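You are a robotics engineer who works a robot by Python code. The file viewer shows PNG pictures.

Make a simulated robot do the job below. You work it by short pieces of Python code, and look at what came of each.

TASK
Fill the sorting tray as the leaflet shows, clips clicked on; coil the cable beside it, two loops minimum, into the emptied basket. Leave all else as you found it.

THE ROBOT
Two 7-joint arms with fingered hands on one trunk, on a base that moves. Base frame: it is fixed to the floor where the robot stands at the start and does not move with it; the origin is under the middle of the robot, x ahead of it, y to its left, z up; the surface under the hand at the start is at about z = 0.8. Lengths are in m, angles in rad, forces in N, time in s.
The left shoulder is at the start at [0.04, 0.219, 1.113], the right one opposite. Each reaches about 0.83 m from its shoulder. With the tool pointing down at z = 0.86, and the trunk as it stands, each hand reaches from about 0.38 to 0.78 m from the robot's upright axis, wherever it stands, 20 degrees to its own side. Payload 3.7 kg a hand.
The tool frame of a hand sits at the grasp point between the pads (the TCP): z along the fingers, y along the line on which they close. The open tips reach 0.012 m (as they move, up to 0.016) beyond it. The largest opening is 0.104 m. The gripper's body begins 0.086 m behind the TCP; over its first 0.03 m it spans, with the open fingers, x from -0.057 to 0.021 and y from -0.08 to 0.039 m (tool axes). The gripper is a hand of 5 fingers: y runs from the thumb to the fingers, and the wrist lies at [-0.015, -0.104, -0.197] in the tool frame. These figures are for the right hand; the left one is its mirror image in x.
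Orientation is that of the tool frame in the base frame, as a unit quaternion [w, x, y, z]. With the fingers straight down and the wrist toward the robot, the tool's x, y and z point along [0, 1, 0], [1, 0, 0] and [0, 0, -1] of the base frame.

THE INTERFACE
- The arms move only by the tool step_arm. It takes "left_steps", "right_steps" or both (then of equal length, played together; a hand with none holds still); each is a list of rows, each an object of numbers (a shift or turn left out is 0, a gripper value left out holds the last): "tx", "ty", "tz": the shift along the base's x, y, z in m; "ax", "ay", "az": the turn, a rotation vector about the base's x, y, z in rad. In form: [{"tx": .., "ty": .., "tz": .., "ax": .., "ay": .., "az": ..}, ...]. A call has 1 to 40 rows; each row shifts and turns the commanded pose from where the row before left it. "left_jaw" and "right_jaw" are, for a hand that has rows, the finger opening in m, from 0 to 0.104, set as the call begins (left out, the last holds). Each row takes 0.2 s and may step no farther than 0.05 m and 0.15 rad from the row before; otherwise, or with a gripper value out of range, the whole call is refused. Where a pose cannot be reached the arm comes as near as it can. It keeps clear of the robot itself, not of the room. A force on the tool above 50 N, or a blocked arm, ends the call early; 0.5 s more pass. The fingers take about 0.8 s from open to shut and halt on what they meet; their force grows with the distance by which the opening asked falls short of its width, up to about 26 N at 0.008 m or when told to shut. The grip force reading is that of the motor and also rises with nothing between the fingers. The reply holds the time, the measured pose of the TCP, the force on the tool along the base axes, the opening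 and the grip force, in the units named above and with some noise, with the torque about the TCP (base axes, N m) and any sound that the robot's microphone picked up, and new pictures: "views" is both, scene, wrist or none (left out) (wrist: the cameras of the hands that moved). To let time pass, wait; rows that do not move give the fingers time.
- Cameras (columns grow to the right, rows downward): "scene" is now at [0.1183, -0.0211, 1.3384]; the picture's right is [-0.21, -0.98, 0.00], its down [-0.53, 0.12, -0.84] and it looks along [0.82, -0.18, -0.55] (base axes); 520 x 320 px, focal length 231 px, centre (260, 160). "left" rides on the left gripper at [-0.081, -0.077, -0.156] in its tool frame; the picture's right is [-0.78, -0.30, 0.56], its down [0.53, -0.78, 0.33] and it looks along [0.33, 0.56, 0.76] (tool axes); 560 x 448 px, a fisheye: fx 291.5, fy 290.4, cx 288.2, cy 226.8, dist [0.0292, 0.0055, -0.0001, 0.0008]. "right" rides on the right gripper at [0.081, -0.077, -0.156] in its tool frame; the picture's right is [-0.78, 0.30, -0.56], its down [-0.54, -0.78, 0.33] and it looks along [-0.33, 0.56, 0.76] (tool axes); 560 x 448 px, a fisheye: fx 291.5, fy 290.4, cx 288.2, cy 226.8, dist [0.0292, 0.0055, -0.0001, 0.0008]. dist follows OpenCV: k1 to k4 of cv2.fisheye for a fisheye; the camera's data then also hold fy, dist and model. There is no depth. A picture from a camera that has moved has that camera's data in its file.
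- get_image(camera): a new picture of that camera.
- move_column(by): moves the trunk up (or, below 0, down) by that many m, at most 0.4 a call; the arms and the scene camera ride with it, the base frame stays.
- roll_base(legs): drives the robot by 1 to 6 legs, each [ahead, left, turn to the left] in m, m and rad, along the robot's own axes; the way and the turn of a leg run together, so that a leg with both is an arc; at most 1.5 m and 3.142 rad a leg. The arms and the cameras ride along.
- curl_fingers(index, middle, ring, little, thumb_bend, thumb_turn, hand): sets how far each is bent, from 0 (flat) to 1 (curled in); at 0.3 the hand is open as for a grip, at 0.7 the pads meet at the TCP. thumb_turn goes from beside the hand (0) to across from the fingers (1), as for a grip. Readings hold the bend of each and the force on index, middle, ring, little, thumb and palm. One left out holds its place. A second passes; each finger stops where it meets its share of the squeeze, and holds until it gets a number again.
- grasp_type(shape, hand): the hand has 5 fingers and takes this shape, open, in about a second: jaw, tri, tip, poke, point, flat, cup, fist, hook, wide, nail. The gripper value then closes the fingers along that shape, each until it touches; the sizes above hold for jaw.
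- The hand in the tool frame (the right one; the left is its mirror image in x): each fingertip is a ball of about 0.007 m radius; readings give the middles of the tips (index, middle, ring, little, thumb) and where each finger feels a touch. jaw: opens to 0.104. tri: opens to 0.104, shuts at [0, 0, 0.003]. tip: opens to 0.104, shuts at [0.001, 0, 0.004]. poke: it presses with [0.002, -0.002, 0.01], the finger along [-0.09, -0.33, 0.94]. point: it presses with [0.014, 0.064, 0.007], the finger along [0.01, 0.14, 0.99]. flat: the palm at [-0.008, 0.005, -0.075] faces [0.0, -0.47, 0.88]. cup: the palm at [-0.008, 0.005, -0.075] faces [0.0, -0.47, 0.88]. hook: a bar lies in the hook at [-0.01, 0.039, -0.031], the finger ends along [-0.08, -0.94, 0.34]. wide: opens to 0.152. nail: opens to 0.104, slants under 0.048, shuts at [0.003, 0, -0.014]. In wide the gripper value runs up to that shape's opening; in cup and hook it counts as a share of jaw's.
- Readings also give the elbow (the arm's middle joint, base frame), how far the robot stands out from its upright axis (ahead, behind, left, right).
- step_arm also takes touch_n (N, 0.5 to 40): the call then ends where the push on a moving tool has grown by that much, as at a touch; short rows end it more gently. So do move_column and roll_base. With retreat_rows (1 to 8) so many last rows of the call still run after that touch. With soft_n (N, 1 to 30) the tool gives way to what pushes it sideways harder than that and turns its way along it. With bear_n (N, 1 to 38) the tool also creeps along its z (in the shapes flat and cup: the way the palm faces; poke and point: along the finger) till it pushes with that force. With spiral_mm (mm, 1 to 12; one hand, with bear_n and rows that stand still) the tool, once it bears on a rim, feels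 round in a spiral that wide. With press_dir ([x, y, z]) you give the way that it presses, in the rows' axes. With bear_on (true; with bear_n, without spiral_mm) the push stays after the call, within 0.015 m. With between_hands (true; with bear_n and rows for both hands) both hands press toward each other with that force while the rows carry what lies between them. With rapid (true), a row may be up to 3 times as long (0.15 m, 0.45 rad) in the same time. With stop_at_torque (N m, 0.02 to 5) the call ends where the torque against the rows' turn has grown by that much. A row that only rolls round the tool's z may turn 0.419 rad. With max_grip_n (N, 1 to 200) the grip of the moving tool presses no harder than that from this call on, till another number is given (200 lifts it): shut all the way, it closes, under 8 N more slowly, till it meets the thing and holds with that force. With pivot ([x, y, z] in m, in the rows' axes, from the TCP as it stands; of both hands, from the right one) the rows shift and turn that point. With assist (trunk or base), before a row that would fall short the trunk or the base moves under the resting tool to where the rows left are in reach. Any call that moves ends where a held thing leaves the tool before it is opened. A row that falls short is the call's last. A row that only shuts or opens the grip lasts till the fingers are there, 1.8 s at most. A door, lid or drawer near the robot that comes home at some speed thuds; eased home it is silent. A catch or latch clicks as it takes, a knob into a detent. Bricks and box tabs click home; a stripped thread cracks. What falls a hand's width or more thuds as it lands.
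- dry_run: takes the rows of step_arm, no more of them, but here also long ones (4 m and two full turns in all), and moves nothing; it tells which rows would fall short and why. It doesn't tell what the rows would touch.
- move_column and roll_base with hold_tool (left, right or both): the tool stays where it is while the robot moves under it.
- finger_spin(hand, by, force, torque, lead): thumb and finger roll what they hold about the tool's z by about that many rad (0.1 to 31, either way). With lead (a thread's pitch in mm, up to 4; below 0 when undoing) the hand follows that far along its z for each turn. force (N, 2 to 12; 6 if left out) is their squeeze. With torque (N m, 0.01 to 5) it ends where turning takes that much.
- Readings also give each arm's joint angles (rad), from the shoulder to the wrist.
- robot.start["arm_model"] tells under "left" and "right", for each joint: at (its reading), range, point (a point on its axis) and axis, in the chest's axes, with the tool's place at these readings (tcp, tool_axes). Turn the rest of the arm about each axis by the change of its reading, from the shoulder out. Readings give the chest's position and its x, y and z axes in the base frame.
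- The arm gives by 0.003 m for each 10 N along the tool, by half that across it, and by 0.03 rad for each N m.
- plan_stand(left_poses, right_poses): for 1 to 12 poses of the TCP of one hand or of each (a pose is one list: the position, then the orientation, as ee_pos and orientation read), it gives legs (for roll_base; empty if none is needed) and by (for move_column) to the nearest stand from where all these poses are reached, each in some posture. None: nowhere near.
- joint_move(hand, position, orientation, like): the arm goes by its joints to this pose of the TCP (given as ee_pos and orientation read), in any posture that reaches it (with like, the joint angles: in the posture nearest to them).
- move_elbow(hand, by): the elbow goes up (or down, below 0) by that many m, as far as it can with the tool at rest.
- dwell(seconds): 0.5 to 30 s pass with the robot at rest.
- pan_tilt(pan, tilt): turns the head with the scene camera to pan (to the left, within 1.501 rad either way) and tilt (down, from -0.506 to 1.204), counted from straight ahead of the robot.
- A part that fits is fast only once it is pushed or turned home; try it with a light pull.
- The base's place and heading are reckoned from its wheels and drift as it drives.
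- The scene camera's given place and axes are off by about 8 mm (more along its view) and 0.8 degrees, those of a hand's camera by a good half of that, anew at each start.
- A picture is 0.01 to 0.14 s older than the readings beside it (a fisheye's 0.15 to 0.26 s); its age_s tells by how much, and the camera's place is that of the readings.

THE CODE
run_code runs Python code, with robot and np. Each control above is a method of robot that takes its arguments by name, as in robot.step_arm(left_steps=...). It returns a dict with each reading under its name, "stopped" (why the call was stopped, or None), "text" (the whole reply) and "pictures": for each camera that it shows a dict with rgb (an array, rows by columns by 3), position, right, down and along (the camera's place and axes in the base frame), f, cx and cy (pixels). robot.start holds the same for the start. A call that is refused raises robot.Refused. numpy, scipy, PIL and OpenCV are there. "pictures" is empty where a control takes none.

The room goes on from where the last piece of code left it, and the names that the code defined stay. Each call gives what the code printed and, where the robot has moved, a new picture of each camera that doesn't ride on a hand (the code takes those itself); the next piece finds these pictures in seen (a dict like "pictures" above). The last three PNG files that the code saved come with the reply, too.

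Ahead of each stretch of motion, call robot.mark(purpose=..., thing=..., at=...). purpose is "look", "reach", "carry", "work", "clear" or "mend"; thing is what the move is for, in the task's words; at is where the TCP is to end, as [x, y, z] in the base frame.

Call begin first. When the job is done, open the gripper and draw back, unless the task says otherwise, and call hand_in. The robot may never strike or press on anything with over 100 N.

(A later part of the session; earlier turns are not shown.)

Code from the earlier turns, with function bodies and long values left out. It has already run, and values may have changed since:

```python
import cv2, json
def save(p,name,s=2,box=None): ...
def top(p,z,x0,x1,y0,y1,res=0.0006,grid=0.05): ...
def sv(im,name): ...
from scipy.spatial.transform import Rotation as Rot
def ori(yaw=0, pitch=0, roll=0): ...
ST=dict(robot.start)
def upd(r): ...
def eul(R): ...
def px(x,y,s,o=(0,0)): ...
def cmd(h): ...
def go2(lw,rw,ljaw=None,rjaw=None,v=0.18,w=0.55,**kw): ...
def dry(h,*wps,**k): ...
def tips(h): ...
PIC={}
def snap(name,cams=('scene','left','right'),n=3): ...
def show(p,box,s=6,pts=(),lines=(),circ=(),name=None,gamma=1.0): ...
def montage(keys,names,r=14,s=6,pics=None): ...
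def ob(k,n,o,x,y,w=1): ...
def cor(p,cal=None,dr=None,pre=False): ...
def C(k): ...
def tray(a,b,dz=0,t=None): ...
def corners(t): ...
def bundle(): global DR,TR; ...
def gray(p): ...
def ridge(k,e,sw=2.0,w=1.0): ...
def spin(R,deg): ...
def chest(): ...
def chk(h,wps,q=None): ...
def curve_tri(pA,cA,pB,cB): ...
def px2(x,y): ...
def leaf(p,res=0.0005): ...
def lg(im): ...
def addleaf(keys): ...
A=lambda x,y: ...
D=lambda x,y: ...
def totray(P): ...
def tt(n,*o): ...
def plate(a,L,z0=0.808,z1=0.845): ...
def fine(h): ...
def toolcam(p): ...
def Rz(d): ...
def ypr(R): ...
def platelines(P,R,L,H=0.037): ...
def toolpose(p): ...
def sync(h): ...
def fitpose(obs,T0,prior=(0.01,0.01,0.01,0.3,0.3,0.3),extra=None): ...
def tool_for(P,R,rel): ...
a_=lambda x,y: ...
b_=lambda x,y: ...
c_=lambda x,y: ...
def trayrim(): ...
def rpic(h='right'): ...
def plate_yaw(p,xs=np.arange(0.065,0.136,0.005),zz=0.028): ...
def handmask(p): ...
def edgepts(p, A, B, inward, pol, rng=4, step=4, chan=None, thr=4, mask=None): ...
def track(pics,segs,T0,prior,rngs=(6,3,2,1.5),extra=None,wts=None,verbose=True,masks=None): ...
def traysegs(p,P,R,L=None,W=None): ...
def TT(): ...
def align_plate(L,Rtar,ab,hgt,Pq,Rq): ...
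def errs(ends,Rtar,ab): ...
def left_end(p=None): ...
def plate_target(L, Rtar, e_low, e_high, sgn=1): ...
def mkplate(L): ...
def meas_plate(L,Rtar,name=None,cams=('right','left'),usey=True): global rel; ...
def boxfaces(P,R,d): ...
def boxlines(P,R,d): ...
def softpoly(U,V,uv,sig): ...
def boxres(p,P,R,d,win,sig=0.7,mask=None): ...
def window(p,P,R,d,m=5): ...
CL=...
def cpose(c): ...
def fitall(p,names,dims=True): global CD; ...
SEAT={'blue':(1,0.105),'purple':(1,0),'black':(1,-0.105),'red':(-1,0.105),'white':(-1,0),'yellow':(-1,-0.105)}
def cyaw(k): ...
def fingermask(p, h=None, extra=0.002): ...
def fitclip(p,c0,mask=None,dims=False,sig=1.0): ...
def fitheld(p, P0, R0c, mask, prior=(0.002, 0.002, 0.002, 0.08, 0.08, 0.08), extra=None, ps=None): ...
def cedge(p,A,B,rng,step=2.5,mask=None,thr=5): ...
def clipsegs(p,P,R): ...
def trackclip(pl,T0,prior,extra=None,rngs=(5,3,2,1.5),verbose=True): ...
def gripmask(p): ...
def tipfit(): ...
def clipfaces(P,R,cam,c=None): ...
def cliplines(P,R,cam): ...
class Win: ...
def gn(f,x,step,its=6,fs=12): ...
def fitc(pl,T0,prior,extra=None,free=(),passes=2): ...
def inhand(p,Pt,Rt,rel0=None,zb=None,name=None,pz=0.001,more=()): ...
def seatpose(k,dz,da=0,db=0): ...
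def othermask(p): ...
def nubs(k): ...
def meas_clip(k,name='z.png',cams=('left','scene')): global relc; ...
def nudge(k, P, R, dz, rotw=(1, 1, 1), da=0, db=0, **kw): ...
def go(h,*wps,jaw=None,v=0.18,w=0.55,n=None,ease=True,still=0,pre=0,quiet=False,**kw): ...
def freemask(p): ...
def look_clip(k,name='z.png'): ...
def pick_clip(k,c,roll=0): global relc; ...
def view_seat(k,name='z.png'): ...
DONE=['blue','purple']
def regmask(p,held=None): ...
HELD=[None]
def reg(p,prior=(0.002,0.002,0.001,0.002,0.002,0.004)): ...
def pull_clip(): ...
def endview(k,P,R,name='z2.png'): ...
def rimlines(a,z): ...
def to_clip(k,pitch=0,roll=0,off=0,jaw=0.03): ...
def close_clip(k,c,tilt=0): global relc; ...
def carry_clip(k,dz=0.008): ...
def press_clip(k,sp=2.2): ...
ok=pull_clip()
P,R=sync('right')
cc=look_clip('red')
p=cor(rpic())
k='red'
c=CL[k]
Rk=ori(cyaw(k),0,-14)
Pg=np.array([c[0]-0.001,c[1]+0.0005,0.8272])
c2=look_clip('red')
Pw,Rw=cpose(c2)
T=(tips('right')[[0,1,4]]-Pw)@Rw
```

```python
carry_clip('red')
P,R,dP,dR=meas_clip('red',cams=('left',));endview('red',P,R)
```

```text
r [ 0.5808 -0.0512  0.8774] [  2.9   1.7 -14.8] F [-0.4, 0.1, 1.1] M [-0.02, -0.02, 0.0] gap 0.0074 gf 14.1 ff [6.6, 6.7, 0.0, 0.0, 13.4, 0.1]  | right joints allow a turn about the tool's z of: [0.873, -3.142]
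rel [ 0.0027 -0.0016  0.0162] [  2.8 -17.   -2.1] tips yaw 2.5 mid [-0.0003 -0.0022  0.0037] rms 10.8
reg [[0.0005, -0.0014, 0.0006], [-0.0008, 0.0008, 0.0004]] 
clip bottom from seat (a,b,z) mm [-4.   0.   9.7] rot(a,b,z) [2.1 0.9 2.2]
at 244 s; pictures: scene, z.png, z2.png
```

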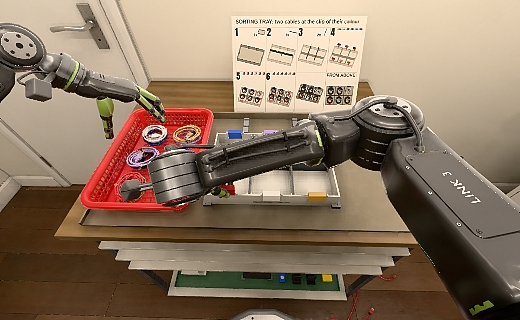

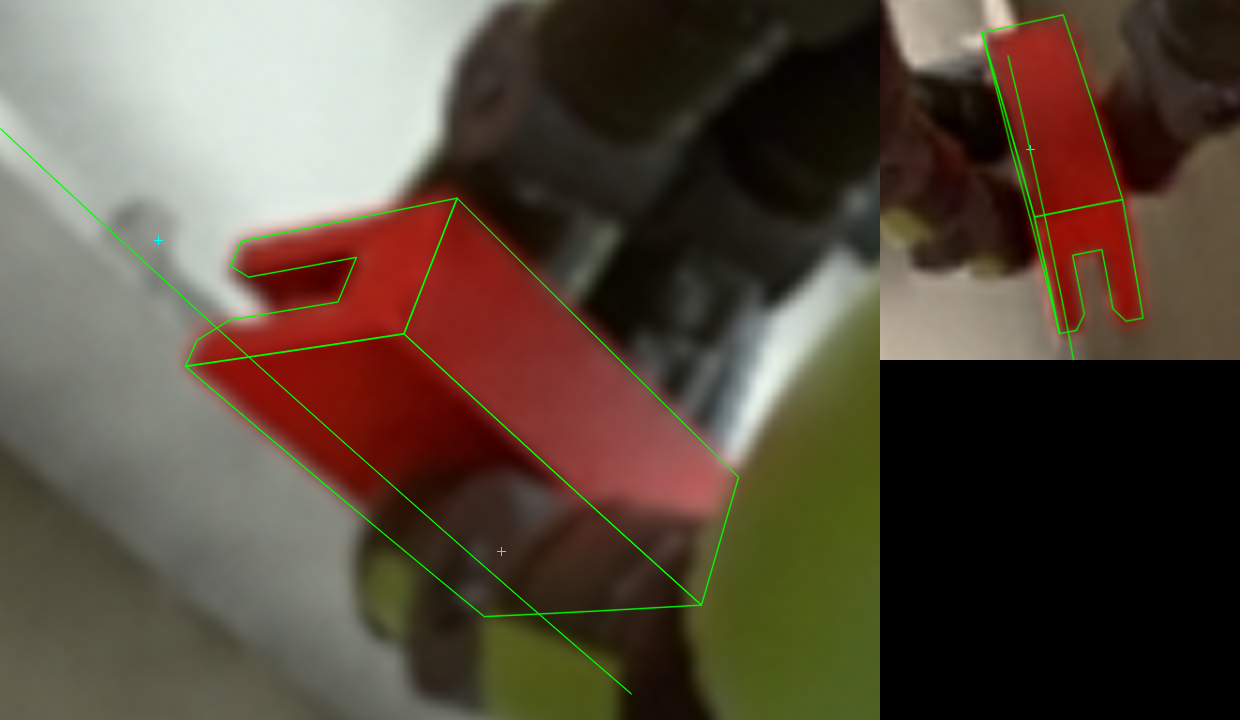

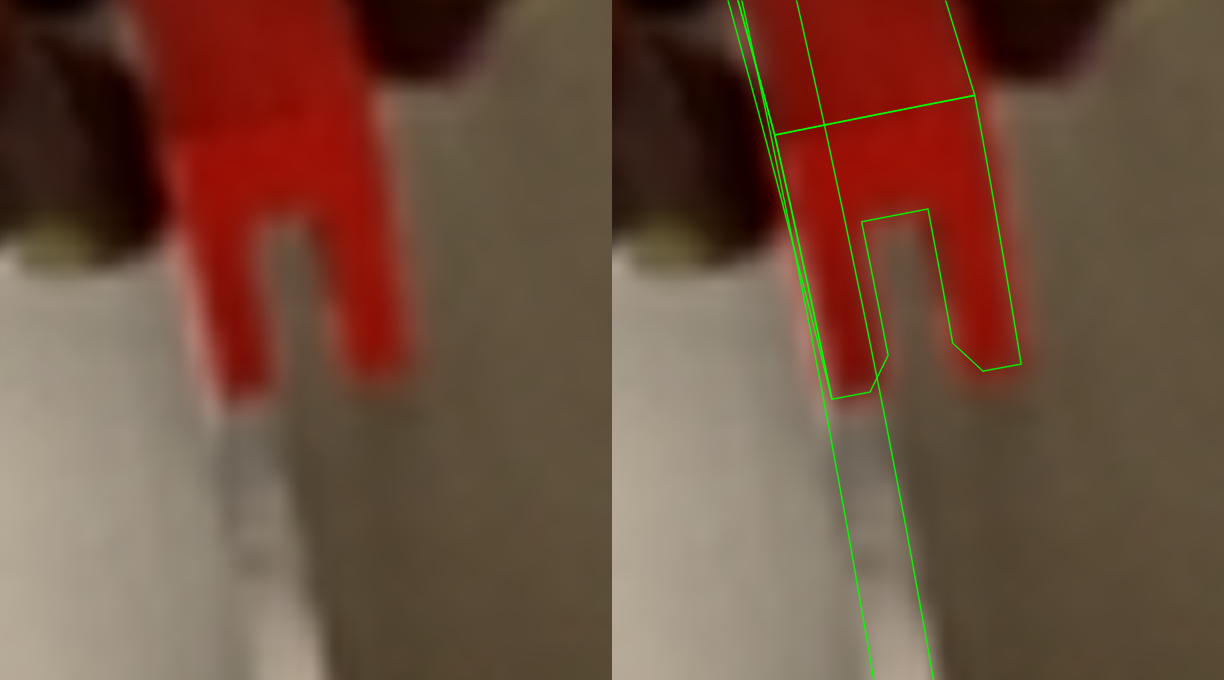

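```python
nudge('red',P,R,0.0045,rotw=(0.6,0.6,0.7),da=-0.0005,db=0.0005,still=2)
P,R,dP,dR=meas_clip('red',cams=('left',));endview('red',P,R)
```

```text
r [ 0.5846 -0.0488  0.8713] [  1.2   2.4 -16.6] F [0.1, -0.4, 0.4] M [-0.01, 0.0, -0.02] gap 0.0074 gf 14.2 ff [6.6, 6.7, 0.1, 0.0, 13.4, 0.1]  | right joints allow a turn about the tool's z of: [0.698, -3.142]
rel [ 0.0026 -0.0015  0.016 ] [  2.4 -15.9  -1.7] tips yaw 2.5 mid [-0.0003 -0.0022  0.0037] rms 12.5
reg [[0.0, 0.0007, -0.0], [-0.0007, 0.0007, 0.0005]] 
clip bottom from seat (a,b,z) mm [0.9 0.9 3.9] rot(a,b,z) [-0.7 -0.2  0.9]
at 245 s; pictures: scene, z.png, z2.png
```

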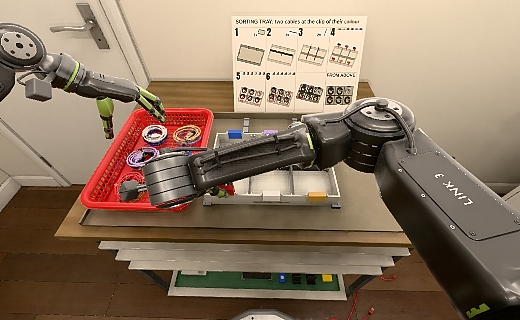

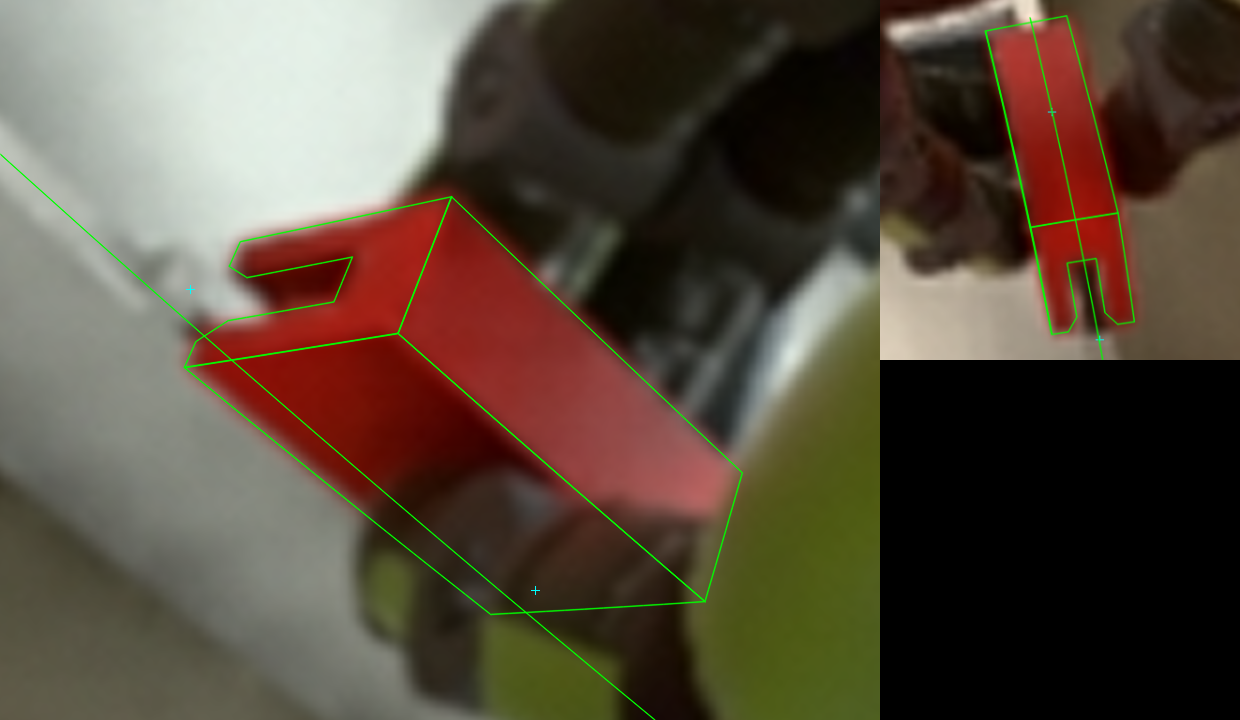

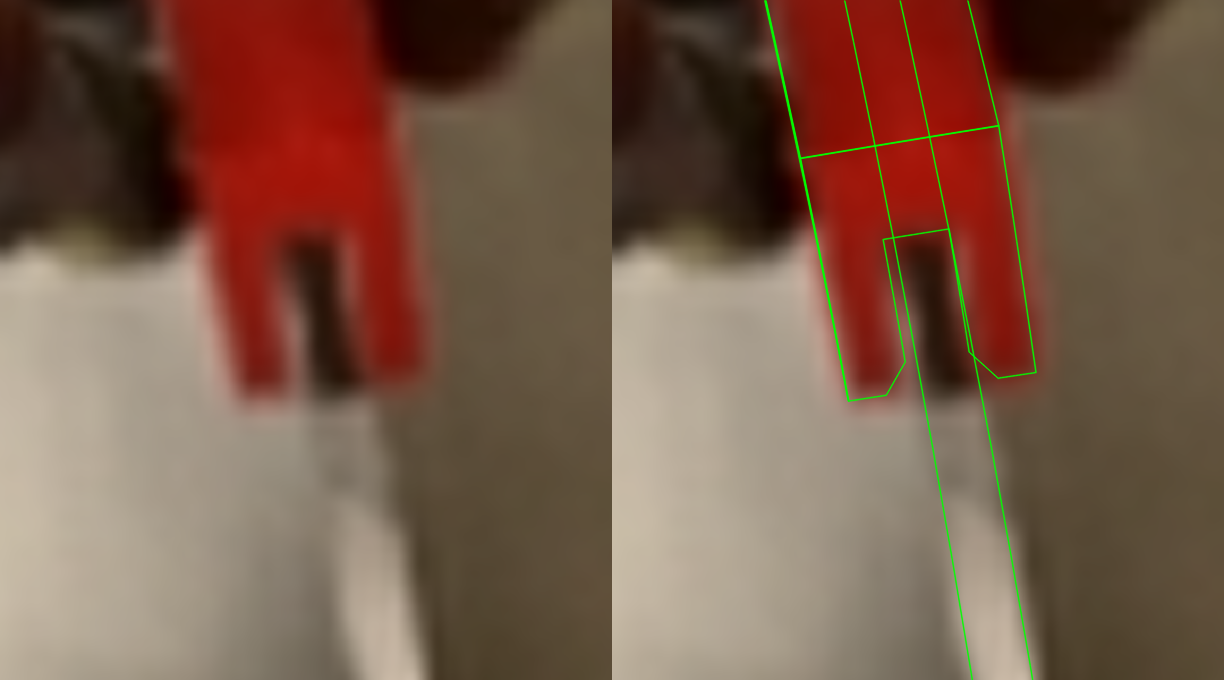

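```python
Pt,Rt=sync('right')
robot.mark(purpose='work',thing='red clip',at=[float(Pt[0]),float(Pt[1]),float(Pt[2]-0.020)])
r=go('right',(Pt+np.array([-0.0009,-0.0004,-0.003]),Rot.from_euler('z',-0.5,degrees=True).as_matrix()@Rt),v=0.015)
r=press_clip('red')
view_seat('red')
```

```text
r [ 0.5836 -0.051   0.8675] [  0.6   2.3 -16.5] F [0.3, 0.4, 0.1] M [0.0, -0.02, 0.03] gap 0.0074 gf 14.1 ff [6.6, 7.0, 0.1, 0.0, 13.4, 0.0]  | right joints allow a turn about the tool's z of: [0.698, -3.142]
r [ 0.5836 -0.049   0.8512] [ -0.5   2.  -15.4] F [-1.2, 0.3, 2.0] M [0.0, 0.04, -0.01] gap 0.0067 gf 21.7 ff [12.3, 10.9, 0.1, 0.0, 24.8, 0.0]  STOP:stopped in row 2 (right hand): it sank and bears again, or is held from two sides; the commanded pose is now the measured one | right joints allow a turn about the tool's z of: [0.698, -3.142] | the right tool went since the first touch: [0.0007, 0.0004, -0.0011] | heard: snap | stopped in row 2 (right hand): it sank and bears again, or is held from two sides; the commanded pose is now the measured one
heard snap down 0.0158 t 2.9
at 248 s; pictures: scene, z.png
```

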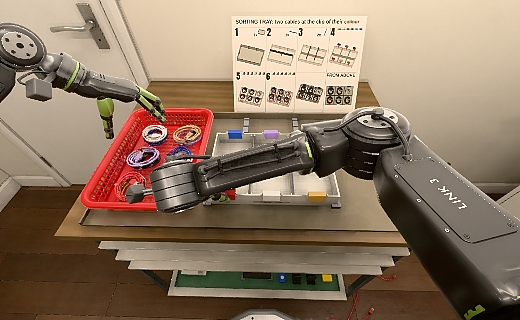

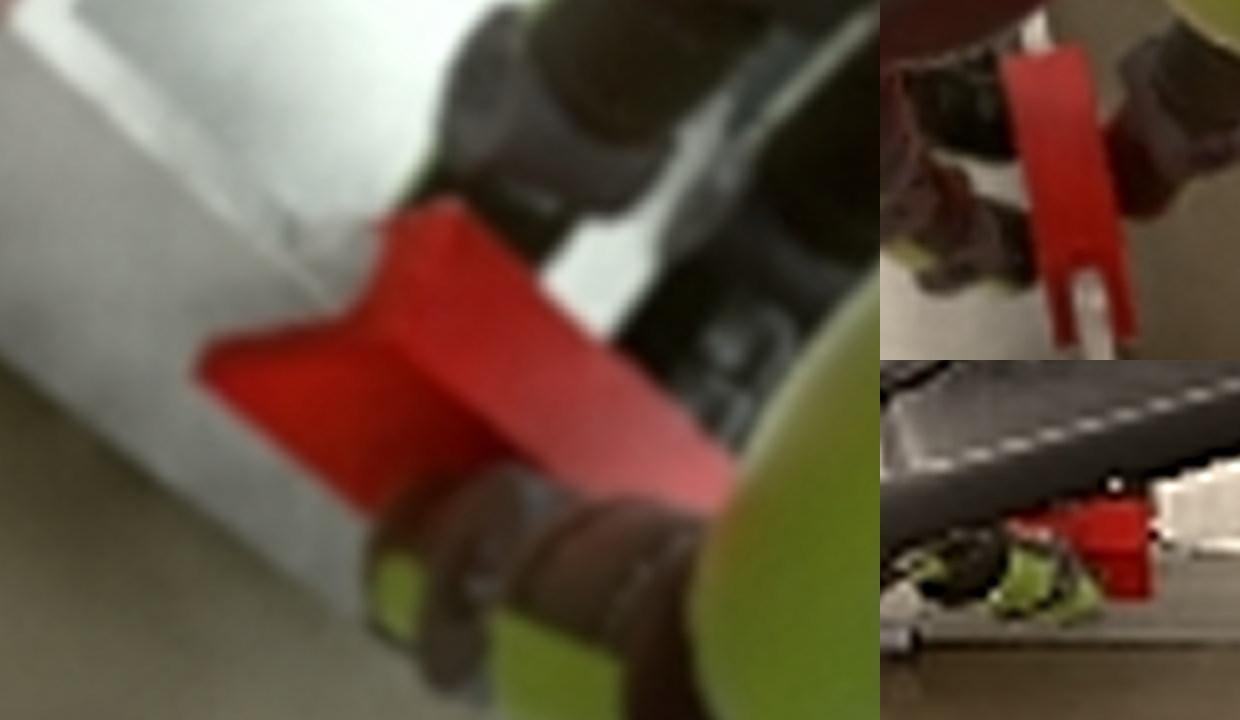

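```python
if pull_clip():
    DONE.append('red');HELD[0]=None
    P,R=sync('right');Pp=np.array([0.63,-0.52,0.94])
    robot.mark(purpose='clear',thing='red clip',at=[float(a) for a in Pp])
    go('right',jaw=0.03,still=2,quiet=True)
    go('right',(P+np.array([0,-0.003,0.035]),R),(np.array([0.60,-0.25,0.92]),ori(25,0,-8)),(Pp,ori(55)),v=0.22,still=2)
    snap('e0',n=4)
    for k in 'slr': save(PIC['e0'+k],'e0'+k+'.png',2)
```

```text
pull [ 0.0005 -0.0008  0.0014] None -2.96
r [ 0.6315 -0.5182  0.9437] [55.   0.1  0.4] F [0.4, -0.3, 0.2] M [0.0, -0.01, 0.01] gap 0.0308 gf 0.0 ff [0.0, 0.1, 0.0, 0.0, 0.0, 0.1]  | right joints allow a turn about the tool's z of: [3.491, -2.269]
at 255 s; pictures: scene, e0s.png, e0l.png, e0r.png
```

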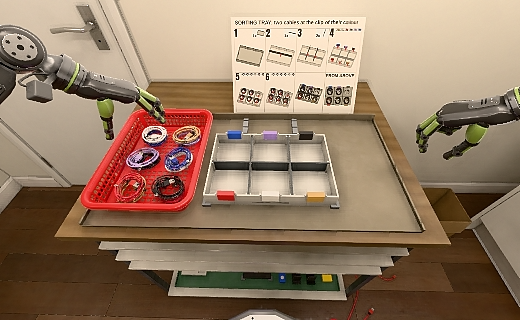

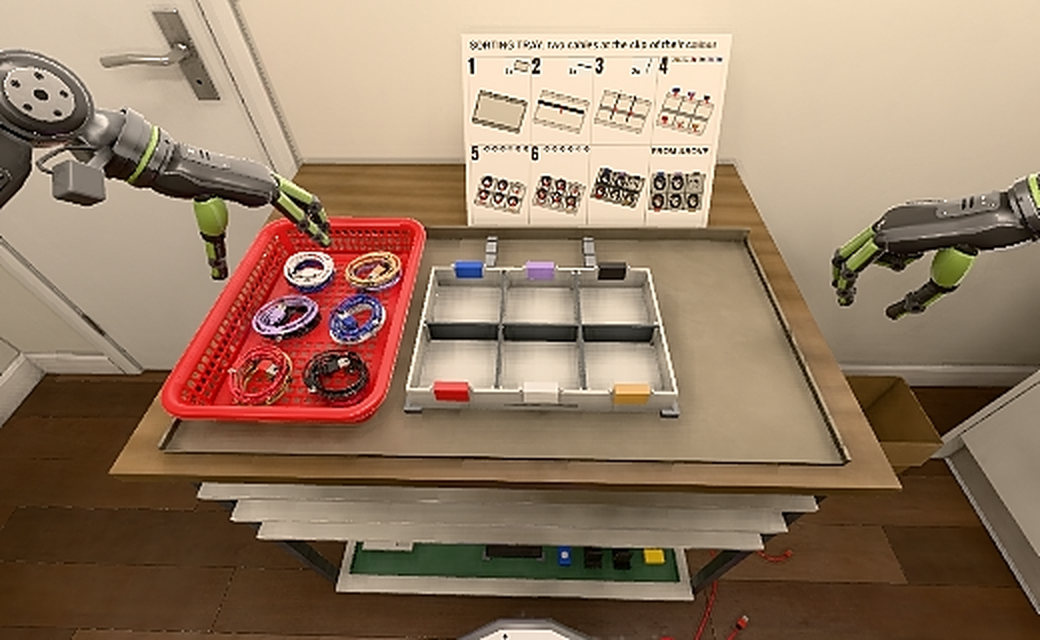

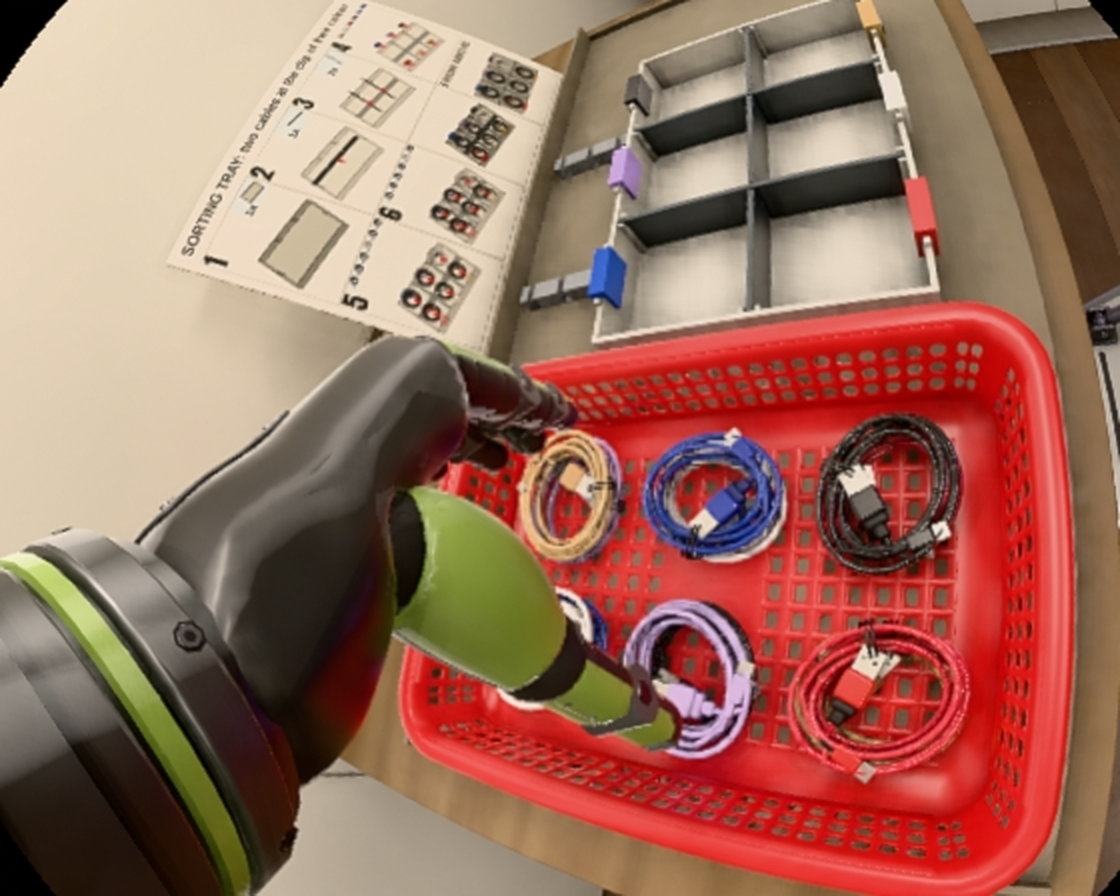

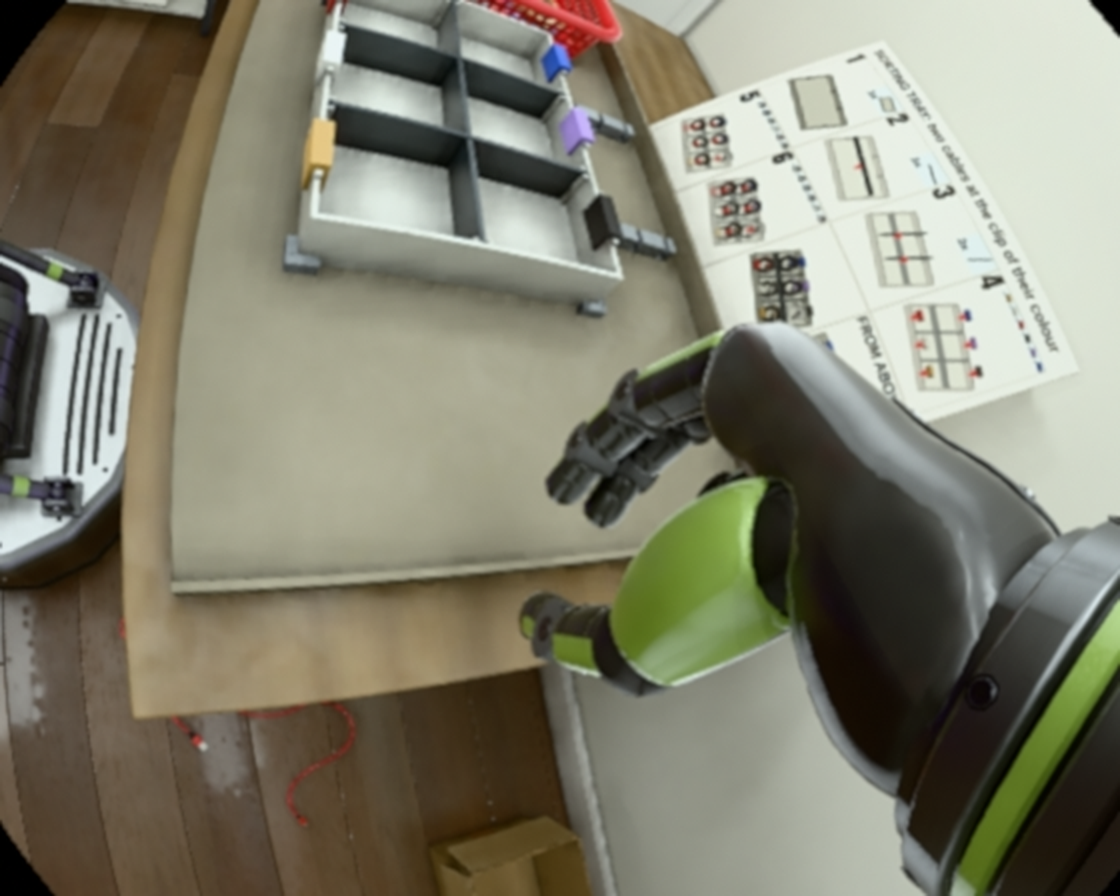

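```python
pa=C('a0l');pe=C('e0l');ps=C('e0s');pb=C('b1r')
ims=[top(q,0.83,0.57,0.90,0.04,0.27,res=0.0003) for q in(pa,pe)]
sv(np.hstack(ims),'z.png')
ims=[top(q,0.83,0.57,0.90,0.04,0.27,res=0.0003) for q in(ps,pb)]
sv(np.hstack(ims),'z2.png')
```

```text
at 255 s; pictures: z.png, z2.png
```

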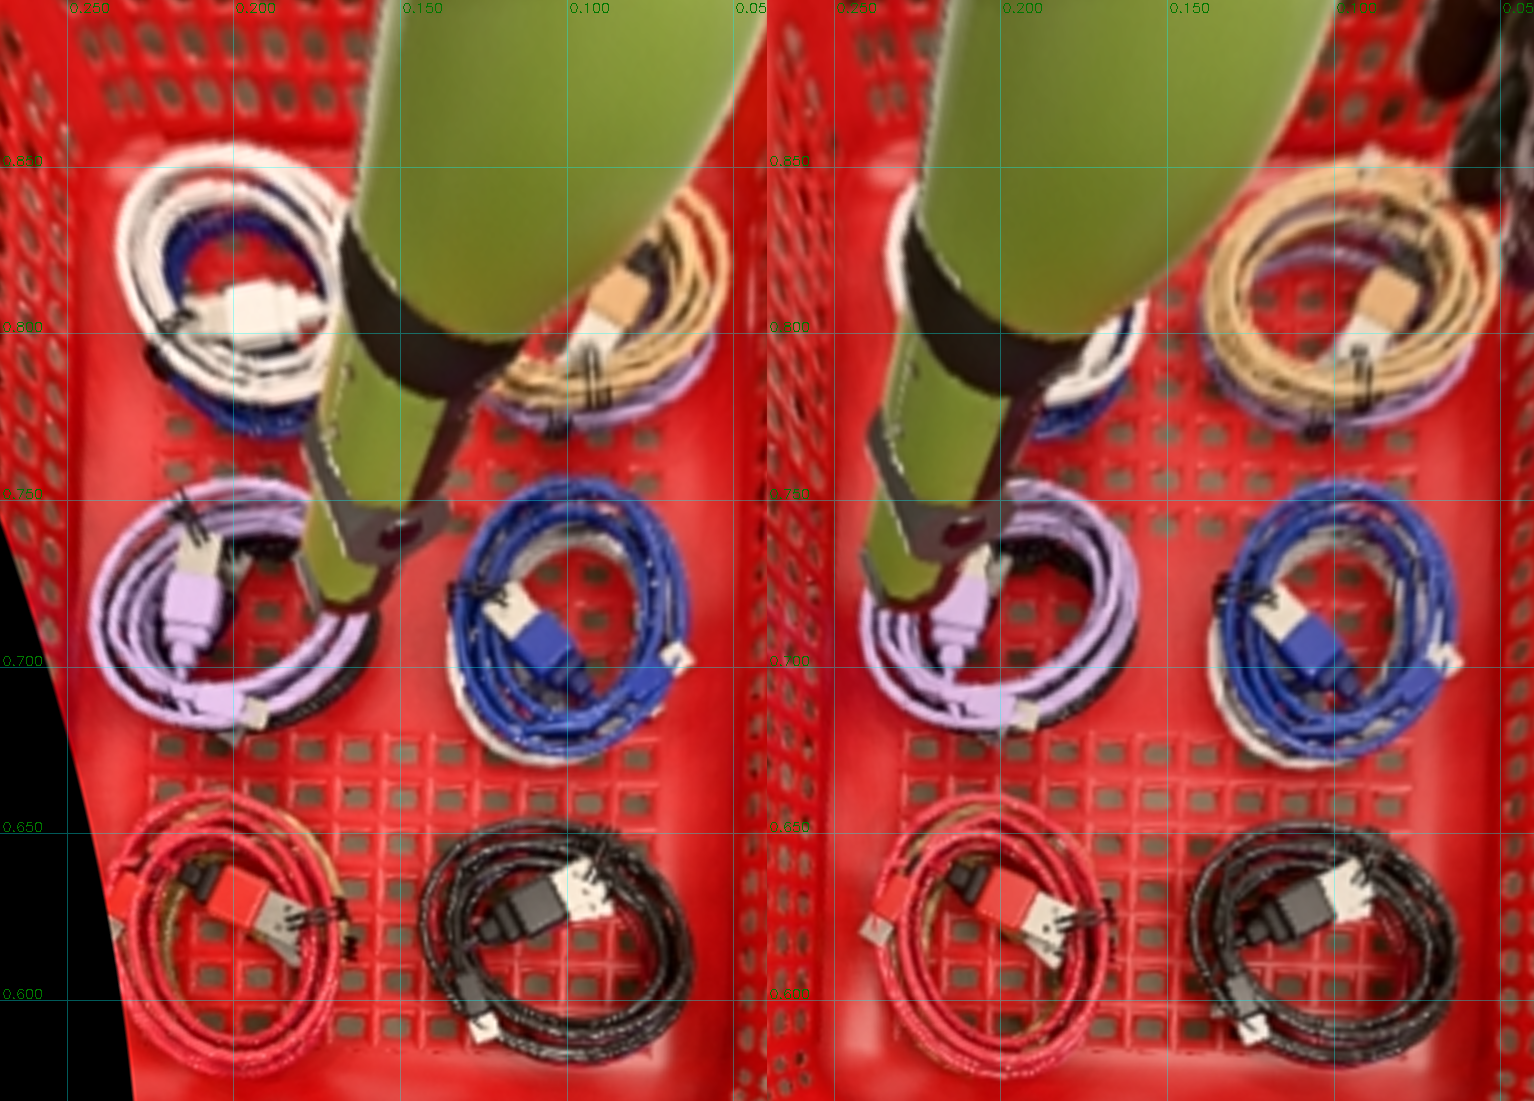

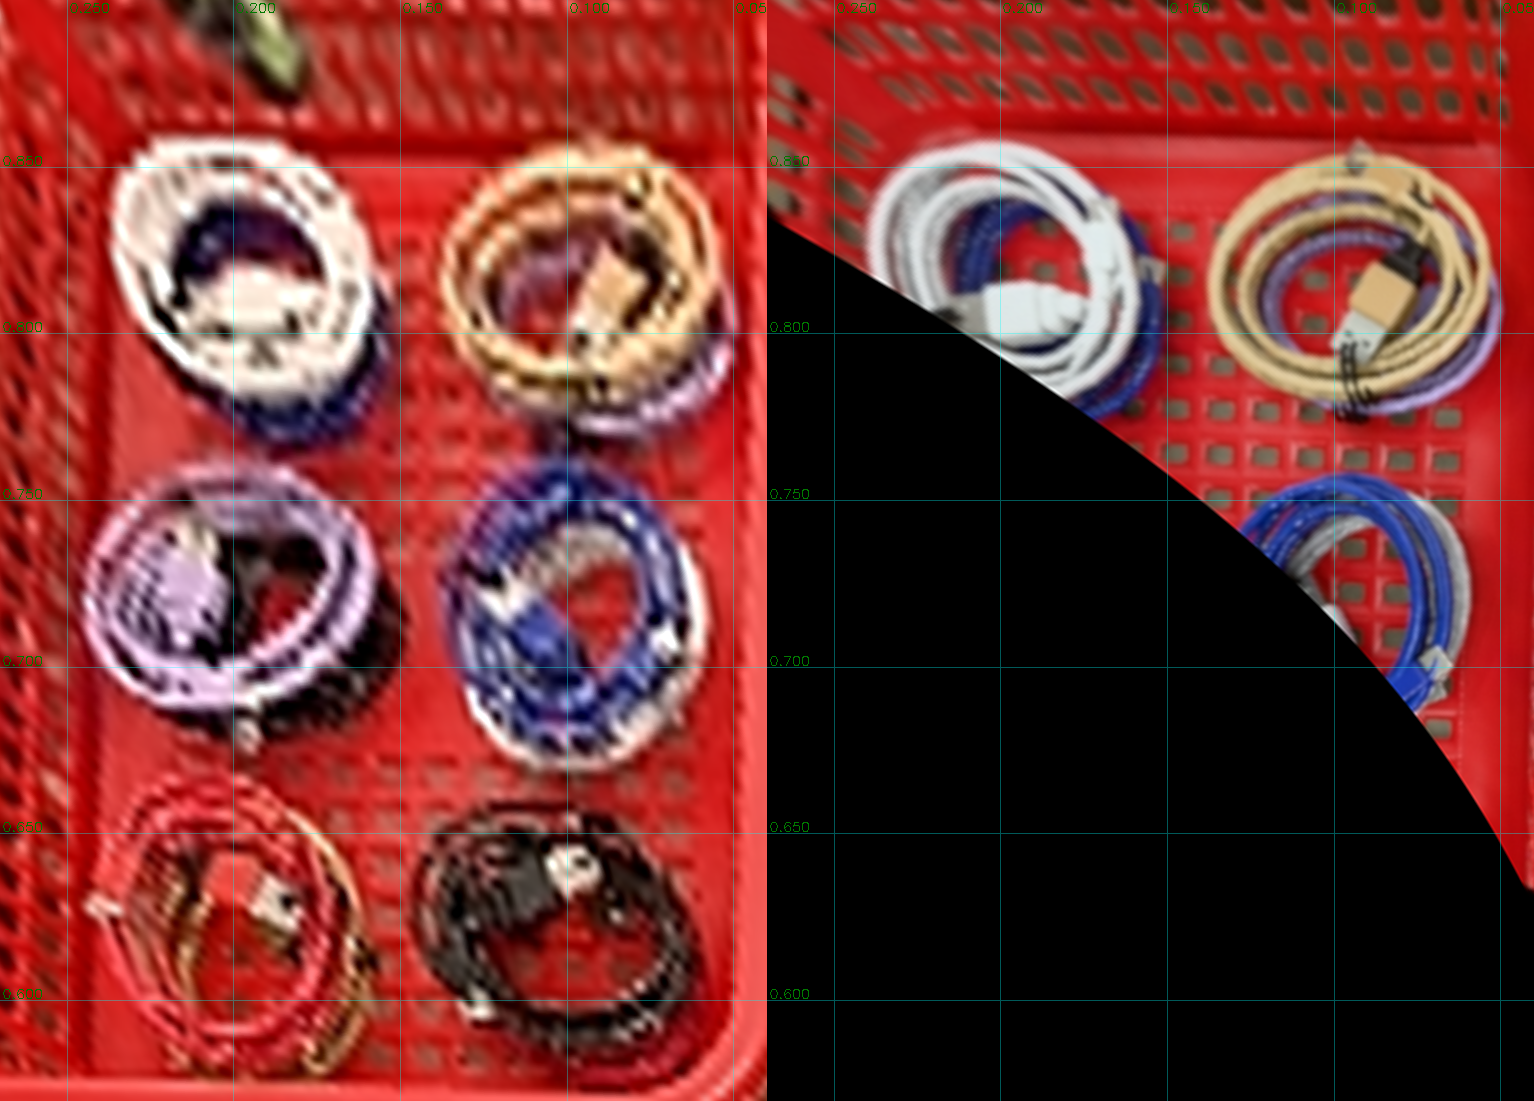

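```python
def ell(c,n=40):
    x,y,z,a,b,th=c;t=np.linspace(0,2*np.pi,n);th=np.radians(th)
    return np.c_[x+a*np.cos(t)*np.cos(th)-b*np.sin(t)*np.sin(th),y+a*np.cos(t)*np.sin(th)+b*np.sin(t)*np.cos(th),np.full(n,z)]
CO={'black1':[0.6180,0.1028,0.833,0.0425,0.0352,62],'red1':[0.6192,0.2022,0.833,0.0425,0.035,10],'blue1':[0.7138,0.0988,0.833,0.0425,0.0355,-6],
    'purple1':[0.7182,0.200,0.833,0.043,0.0355,-58],'yellow1':[0.8145,0.0952,0.833,0.0432,0.036,-80],'white1':[0.8165,0.1960,0.833,0.0425,0.035,45]}
def topov(p,z,x0,x1,y0,y1,res,curves=(),pts=(),grid=0.05):
    im=top(p,z,x0,x1,y0,y1,res=res,grid=grid).copy();c=p['position']
    def T(Q):
        Q=np.atleast_2d(Q);Q=c+(Q-c)*((z-c[2])/(Q[:,2]-c[2]))[:,None];return np.c_[(y1-Q[:,1])/res,(x1-Q[:,0])/res]
    for Q in curves: cv2.polylines(im,[(T(Q)*16).astype(np.int32)],False,(0,255,0),1,cv2.LINE_AA,4)
    for Q in pts: cv2.drawMarker(im,tuple(int(a) for a in T(Q)[0]),(0,255,255),cv2.MARKER_CROSS,11,1)
    return im
cur=[ell(c) for c in CO.values()]
sv(np.hstack([topov(q,0.833,0.57,0.88,0.04,0.26,0.00035,cur) for q in(pa,pe,pb)]),'z.png')
CELL={k:(SEAT[k][0]*0.0505,SEAT[k][1]) for k in SEAT}
Rd=ori(-45);sync('left')
for k in('white','yellow','black','red'):
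    c=CO[k+'1'];print(k);dry('left',(np.array([c[0],c[1],0.9]),Rd),(np.array([c[0],c[1],0.824]),Rd),(np.array([c[0],c[1],0.9]),Rd),(tray(*CELL[k],0.05),Rd),(tray(*CELL[k],-0.03),Rd))
```

```text
white
25 every row is in reach
left fingertips at the last pose, as now bent (base frame): [[0.672, -0.203, 0.817], [0.685, -0.192, 0.816], [0.697, -0.18, 0.82], [0.706, -0.167, 0.839], [0.593, -0.116, 0.818]]
yellow
25 every row is in reach
left fingertips at the last pose, as now bent (base frame): [[0.669, -0.308, 0.818], [0.681, -0.297, 0.817], [0.694, -0.285, 0.821], [0.702, -0.273, 0.84], [0.59, -0.221, 0.818]]
black
24 every row is in reach
left fingertips at the last pose, as now bent (base frame): [[0.769, -0.311, 0.817], [0.782, -0.3, 0.816], [0.795, -0.288, 0.82], [0.803, -0.275, 0.839], [0.691, -0.224, 0.818]]
red
20 every row is in reach
left fingertips at the last pose, as now bent (base frame): [[0.675, -0.098, 0.818], [0.687, -0.087, 0.817], [0.7, -0.075, 0.821], [0.708, -0.063, 0.84], [0.596, -0.011, 0.818]]
at 255 s; pictures: scene, z.png
```

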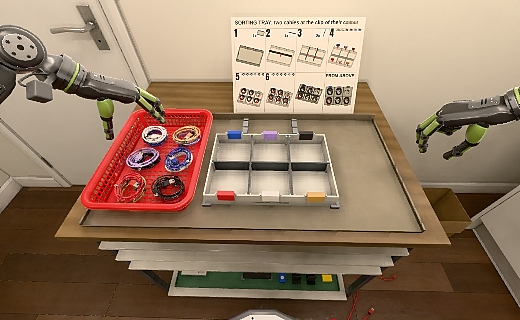

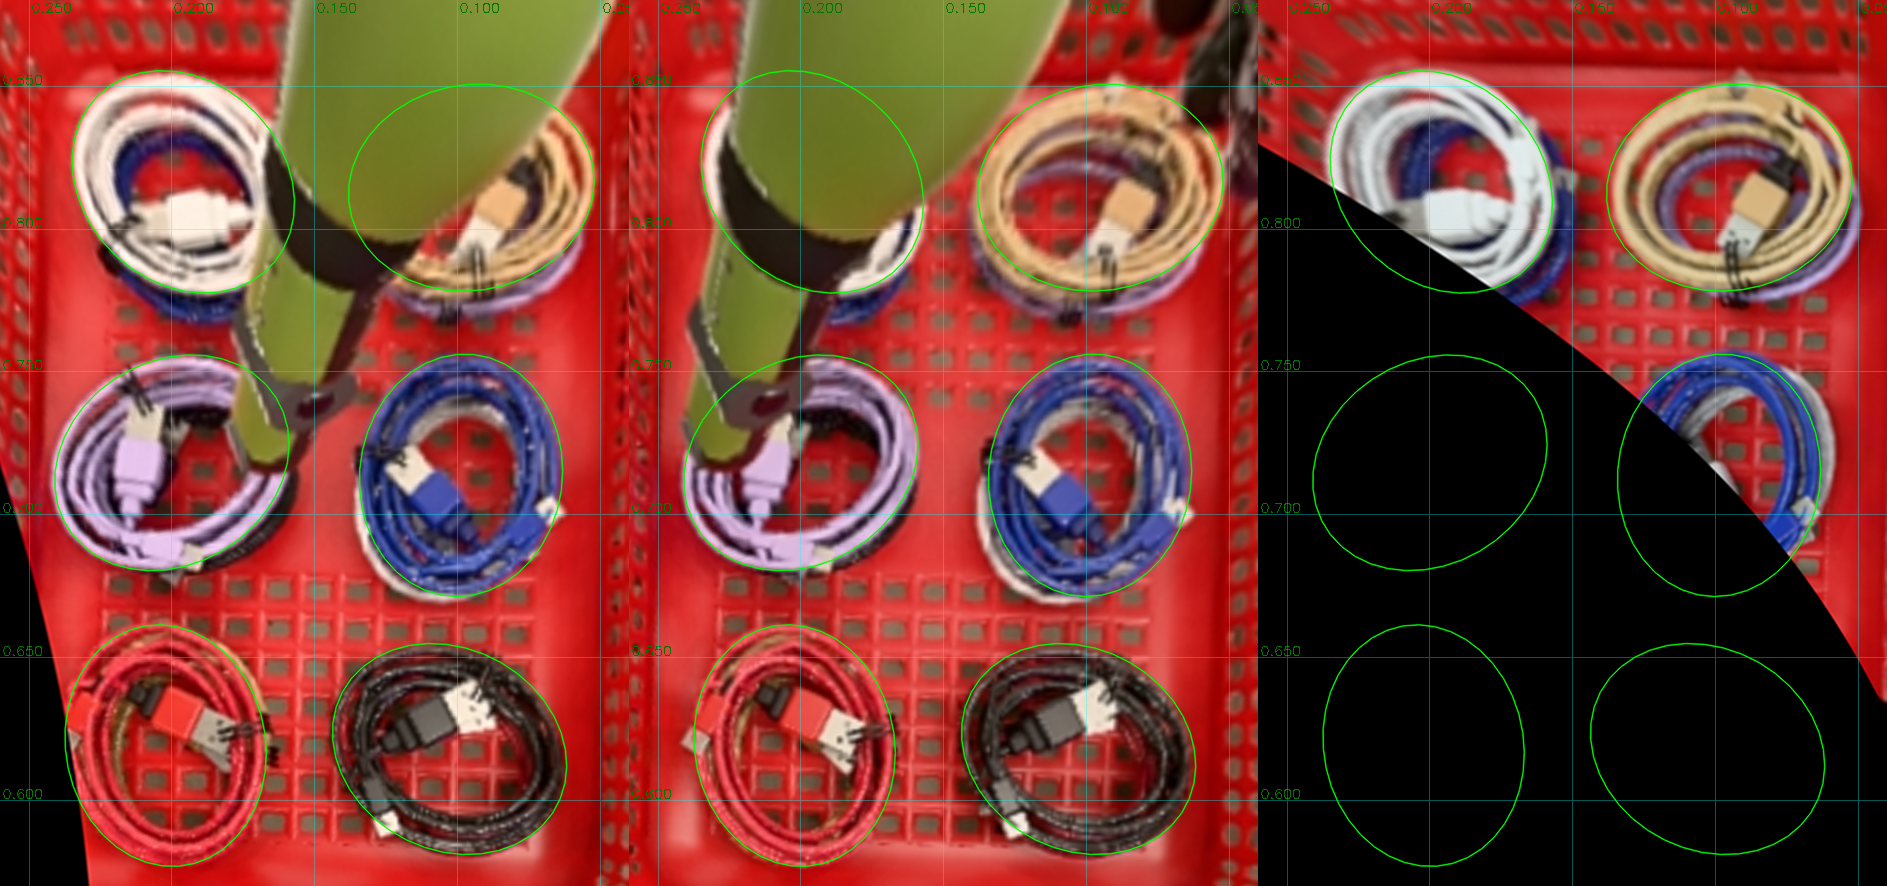

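```python
c=CO['blue1']
robot.mark(purpose='reach',thing='blue cable coil',at=[c[0],c[1],0.836])
r=upd(robot.grasp_type(shape='tip',hand='left'));sync('left')
go('left',(np.array([c[0],c[1]+0.004,0.90]),Rd),(np.array([c[0],c[1],0.868]),Rd),jaw=0.094,still=2)
print(ST['left_fingertips'],np.round(tips('left'),4))
snap('f0',n=3)
p=C('f0l');show(p,(130,110,470,448),3.2,lines=[ell(c)],circ=[(t,0.007) for t in tips('left')],name='z.png')
save(PIC['f0s'],'z2.png',6,(70,60,250,220))
```

```text
l [0.7174 0.0978 0.8688] [-45.    0.2  -0.2] F [0.4, -0.4, 0.4] M [0.01, 0.03, 0.01] gap 0.0944 gf 0.1 ff [0.1, 0.1, 0.0, 0.1, 0.0, 0.1]  | left joints allow a turn about the tool's z of: [2.443, -3.142]
[[-0.0005, 0.053, 0.0046], [0.0089, -0.0044, -0.0471], [0.0248, -0.0066, -0.055], [0.0362, -0.0082, -0.0621], [-0.0005, -0.0553, 0.0022]] [[0.7545 0.06   0.8644]
 [0.7206 0.1074 0.9159]
 [0.7303 0.1203 0.9237]
 [0.7372 0.1295 0.9308]
 [0.6779 0.1365 0.8664]]
at 258 s; pictures: scene, z.png, z2.png
```

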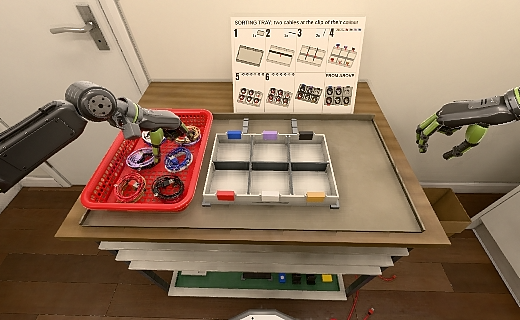

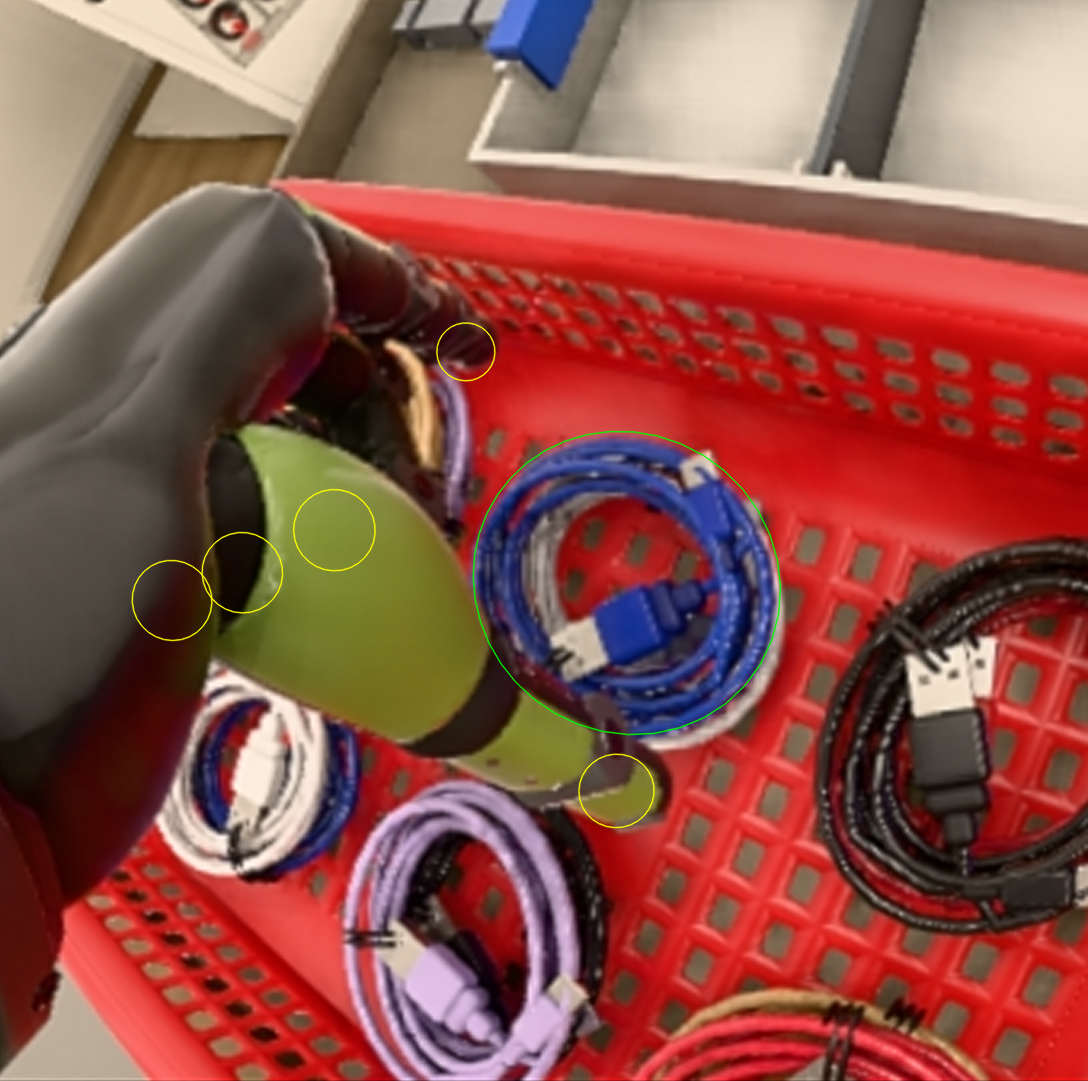

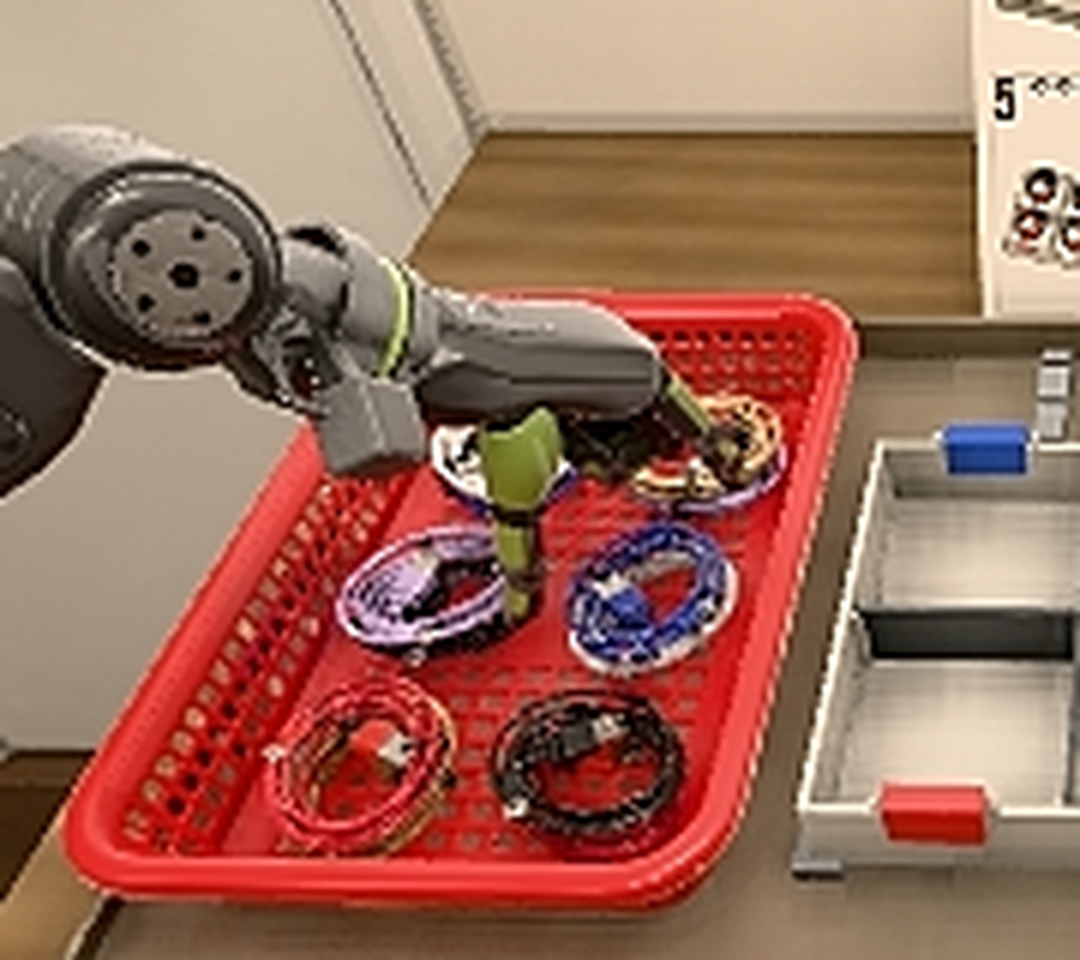

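```python
sync('left');c=CO['blue1']
Pg=np.array([c[0],c[1],0.8365])+Rd@np.array([0.0005,0.001,0])
go('left',(Pg,Rd),v=0.08,still=1)
go('left',jaw=0.0,max_grip_n=6,still=3)
print(ST['left_fingertips'],ST.get('left_touch'),np.round(tips('left')[[0,4]],4))
p=cor(rpic('left'));show(p,(200,130,430,400),4,lines=[ell(c)],name='z.png');
```

```text
l [0.715  0.1007 0.8362] [-44.6  -0.1   0.2] F [0.1, -0.6, -0.5] M [0.01, -0.01, 0.02] gap 0.0944 gf 0.0 ff [0.0, 0.0, 0.0, 0.0, 0.0, 0.0]  | left joints allow a turn about the tool's z of: [2.618, -3.142]
l [0.7128 0.1007 0.8357] [-44.6  -0.1   0.2] F [0.8, 0.9, 1.0] M [-0.01, -0.01, 0.01] gap 0.0715 gf 5.8 ff [4.5, 0.0, 0.0, 0.0, 4.9, 0.0]  | left joints allow a turn about the tool's z of: [2.618, -3.142]
[[-0.0003, 0.0406, 0.0035], [0.0088, -0.0045, -0.0563], [0.0243, -0.0068, -0.0621], [0.0362, -0.0066, -0.0686], [-0.0001, -0.045, 0.0035]] [[0.0014, 0.0374, 0.0035], None, None, None, [0.0012, -0.0385, 0.0029]] [[0.7415 0.072  0.8322]
 [0.6807 0.1322 0.8322]]
at 261 s; pictures: scene, z.png
```

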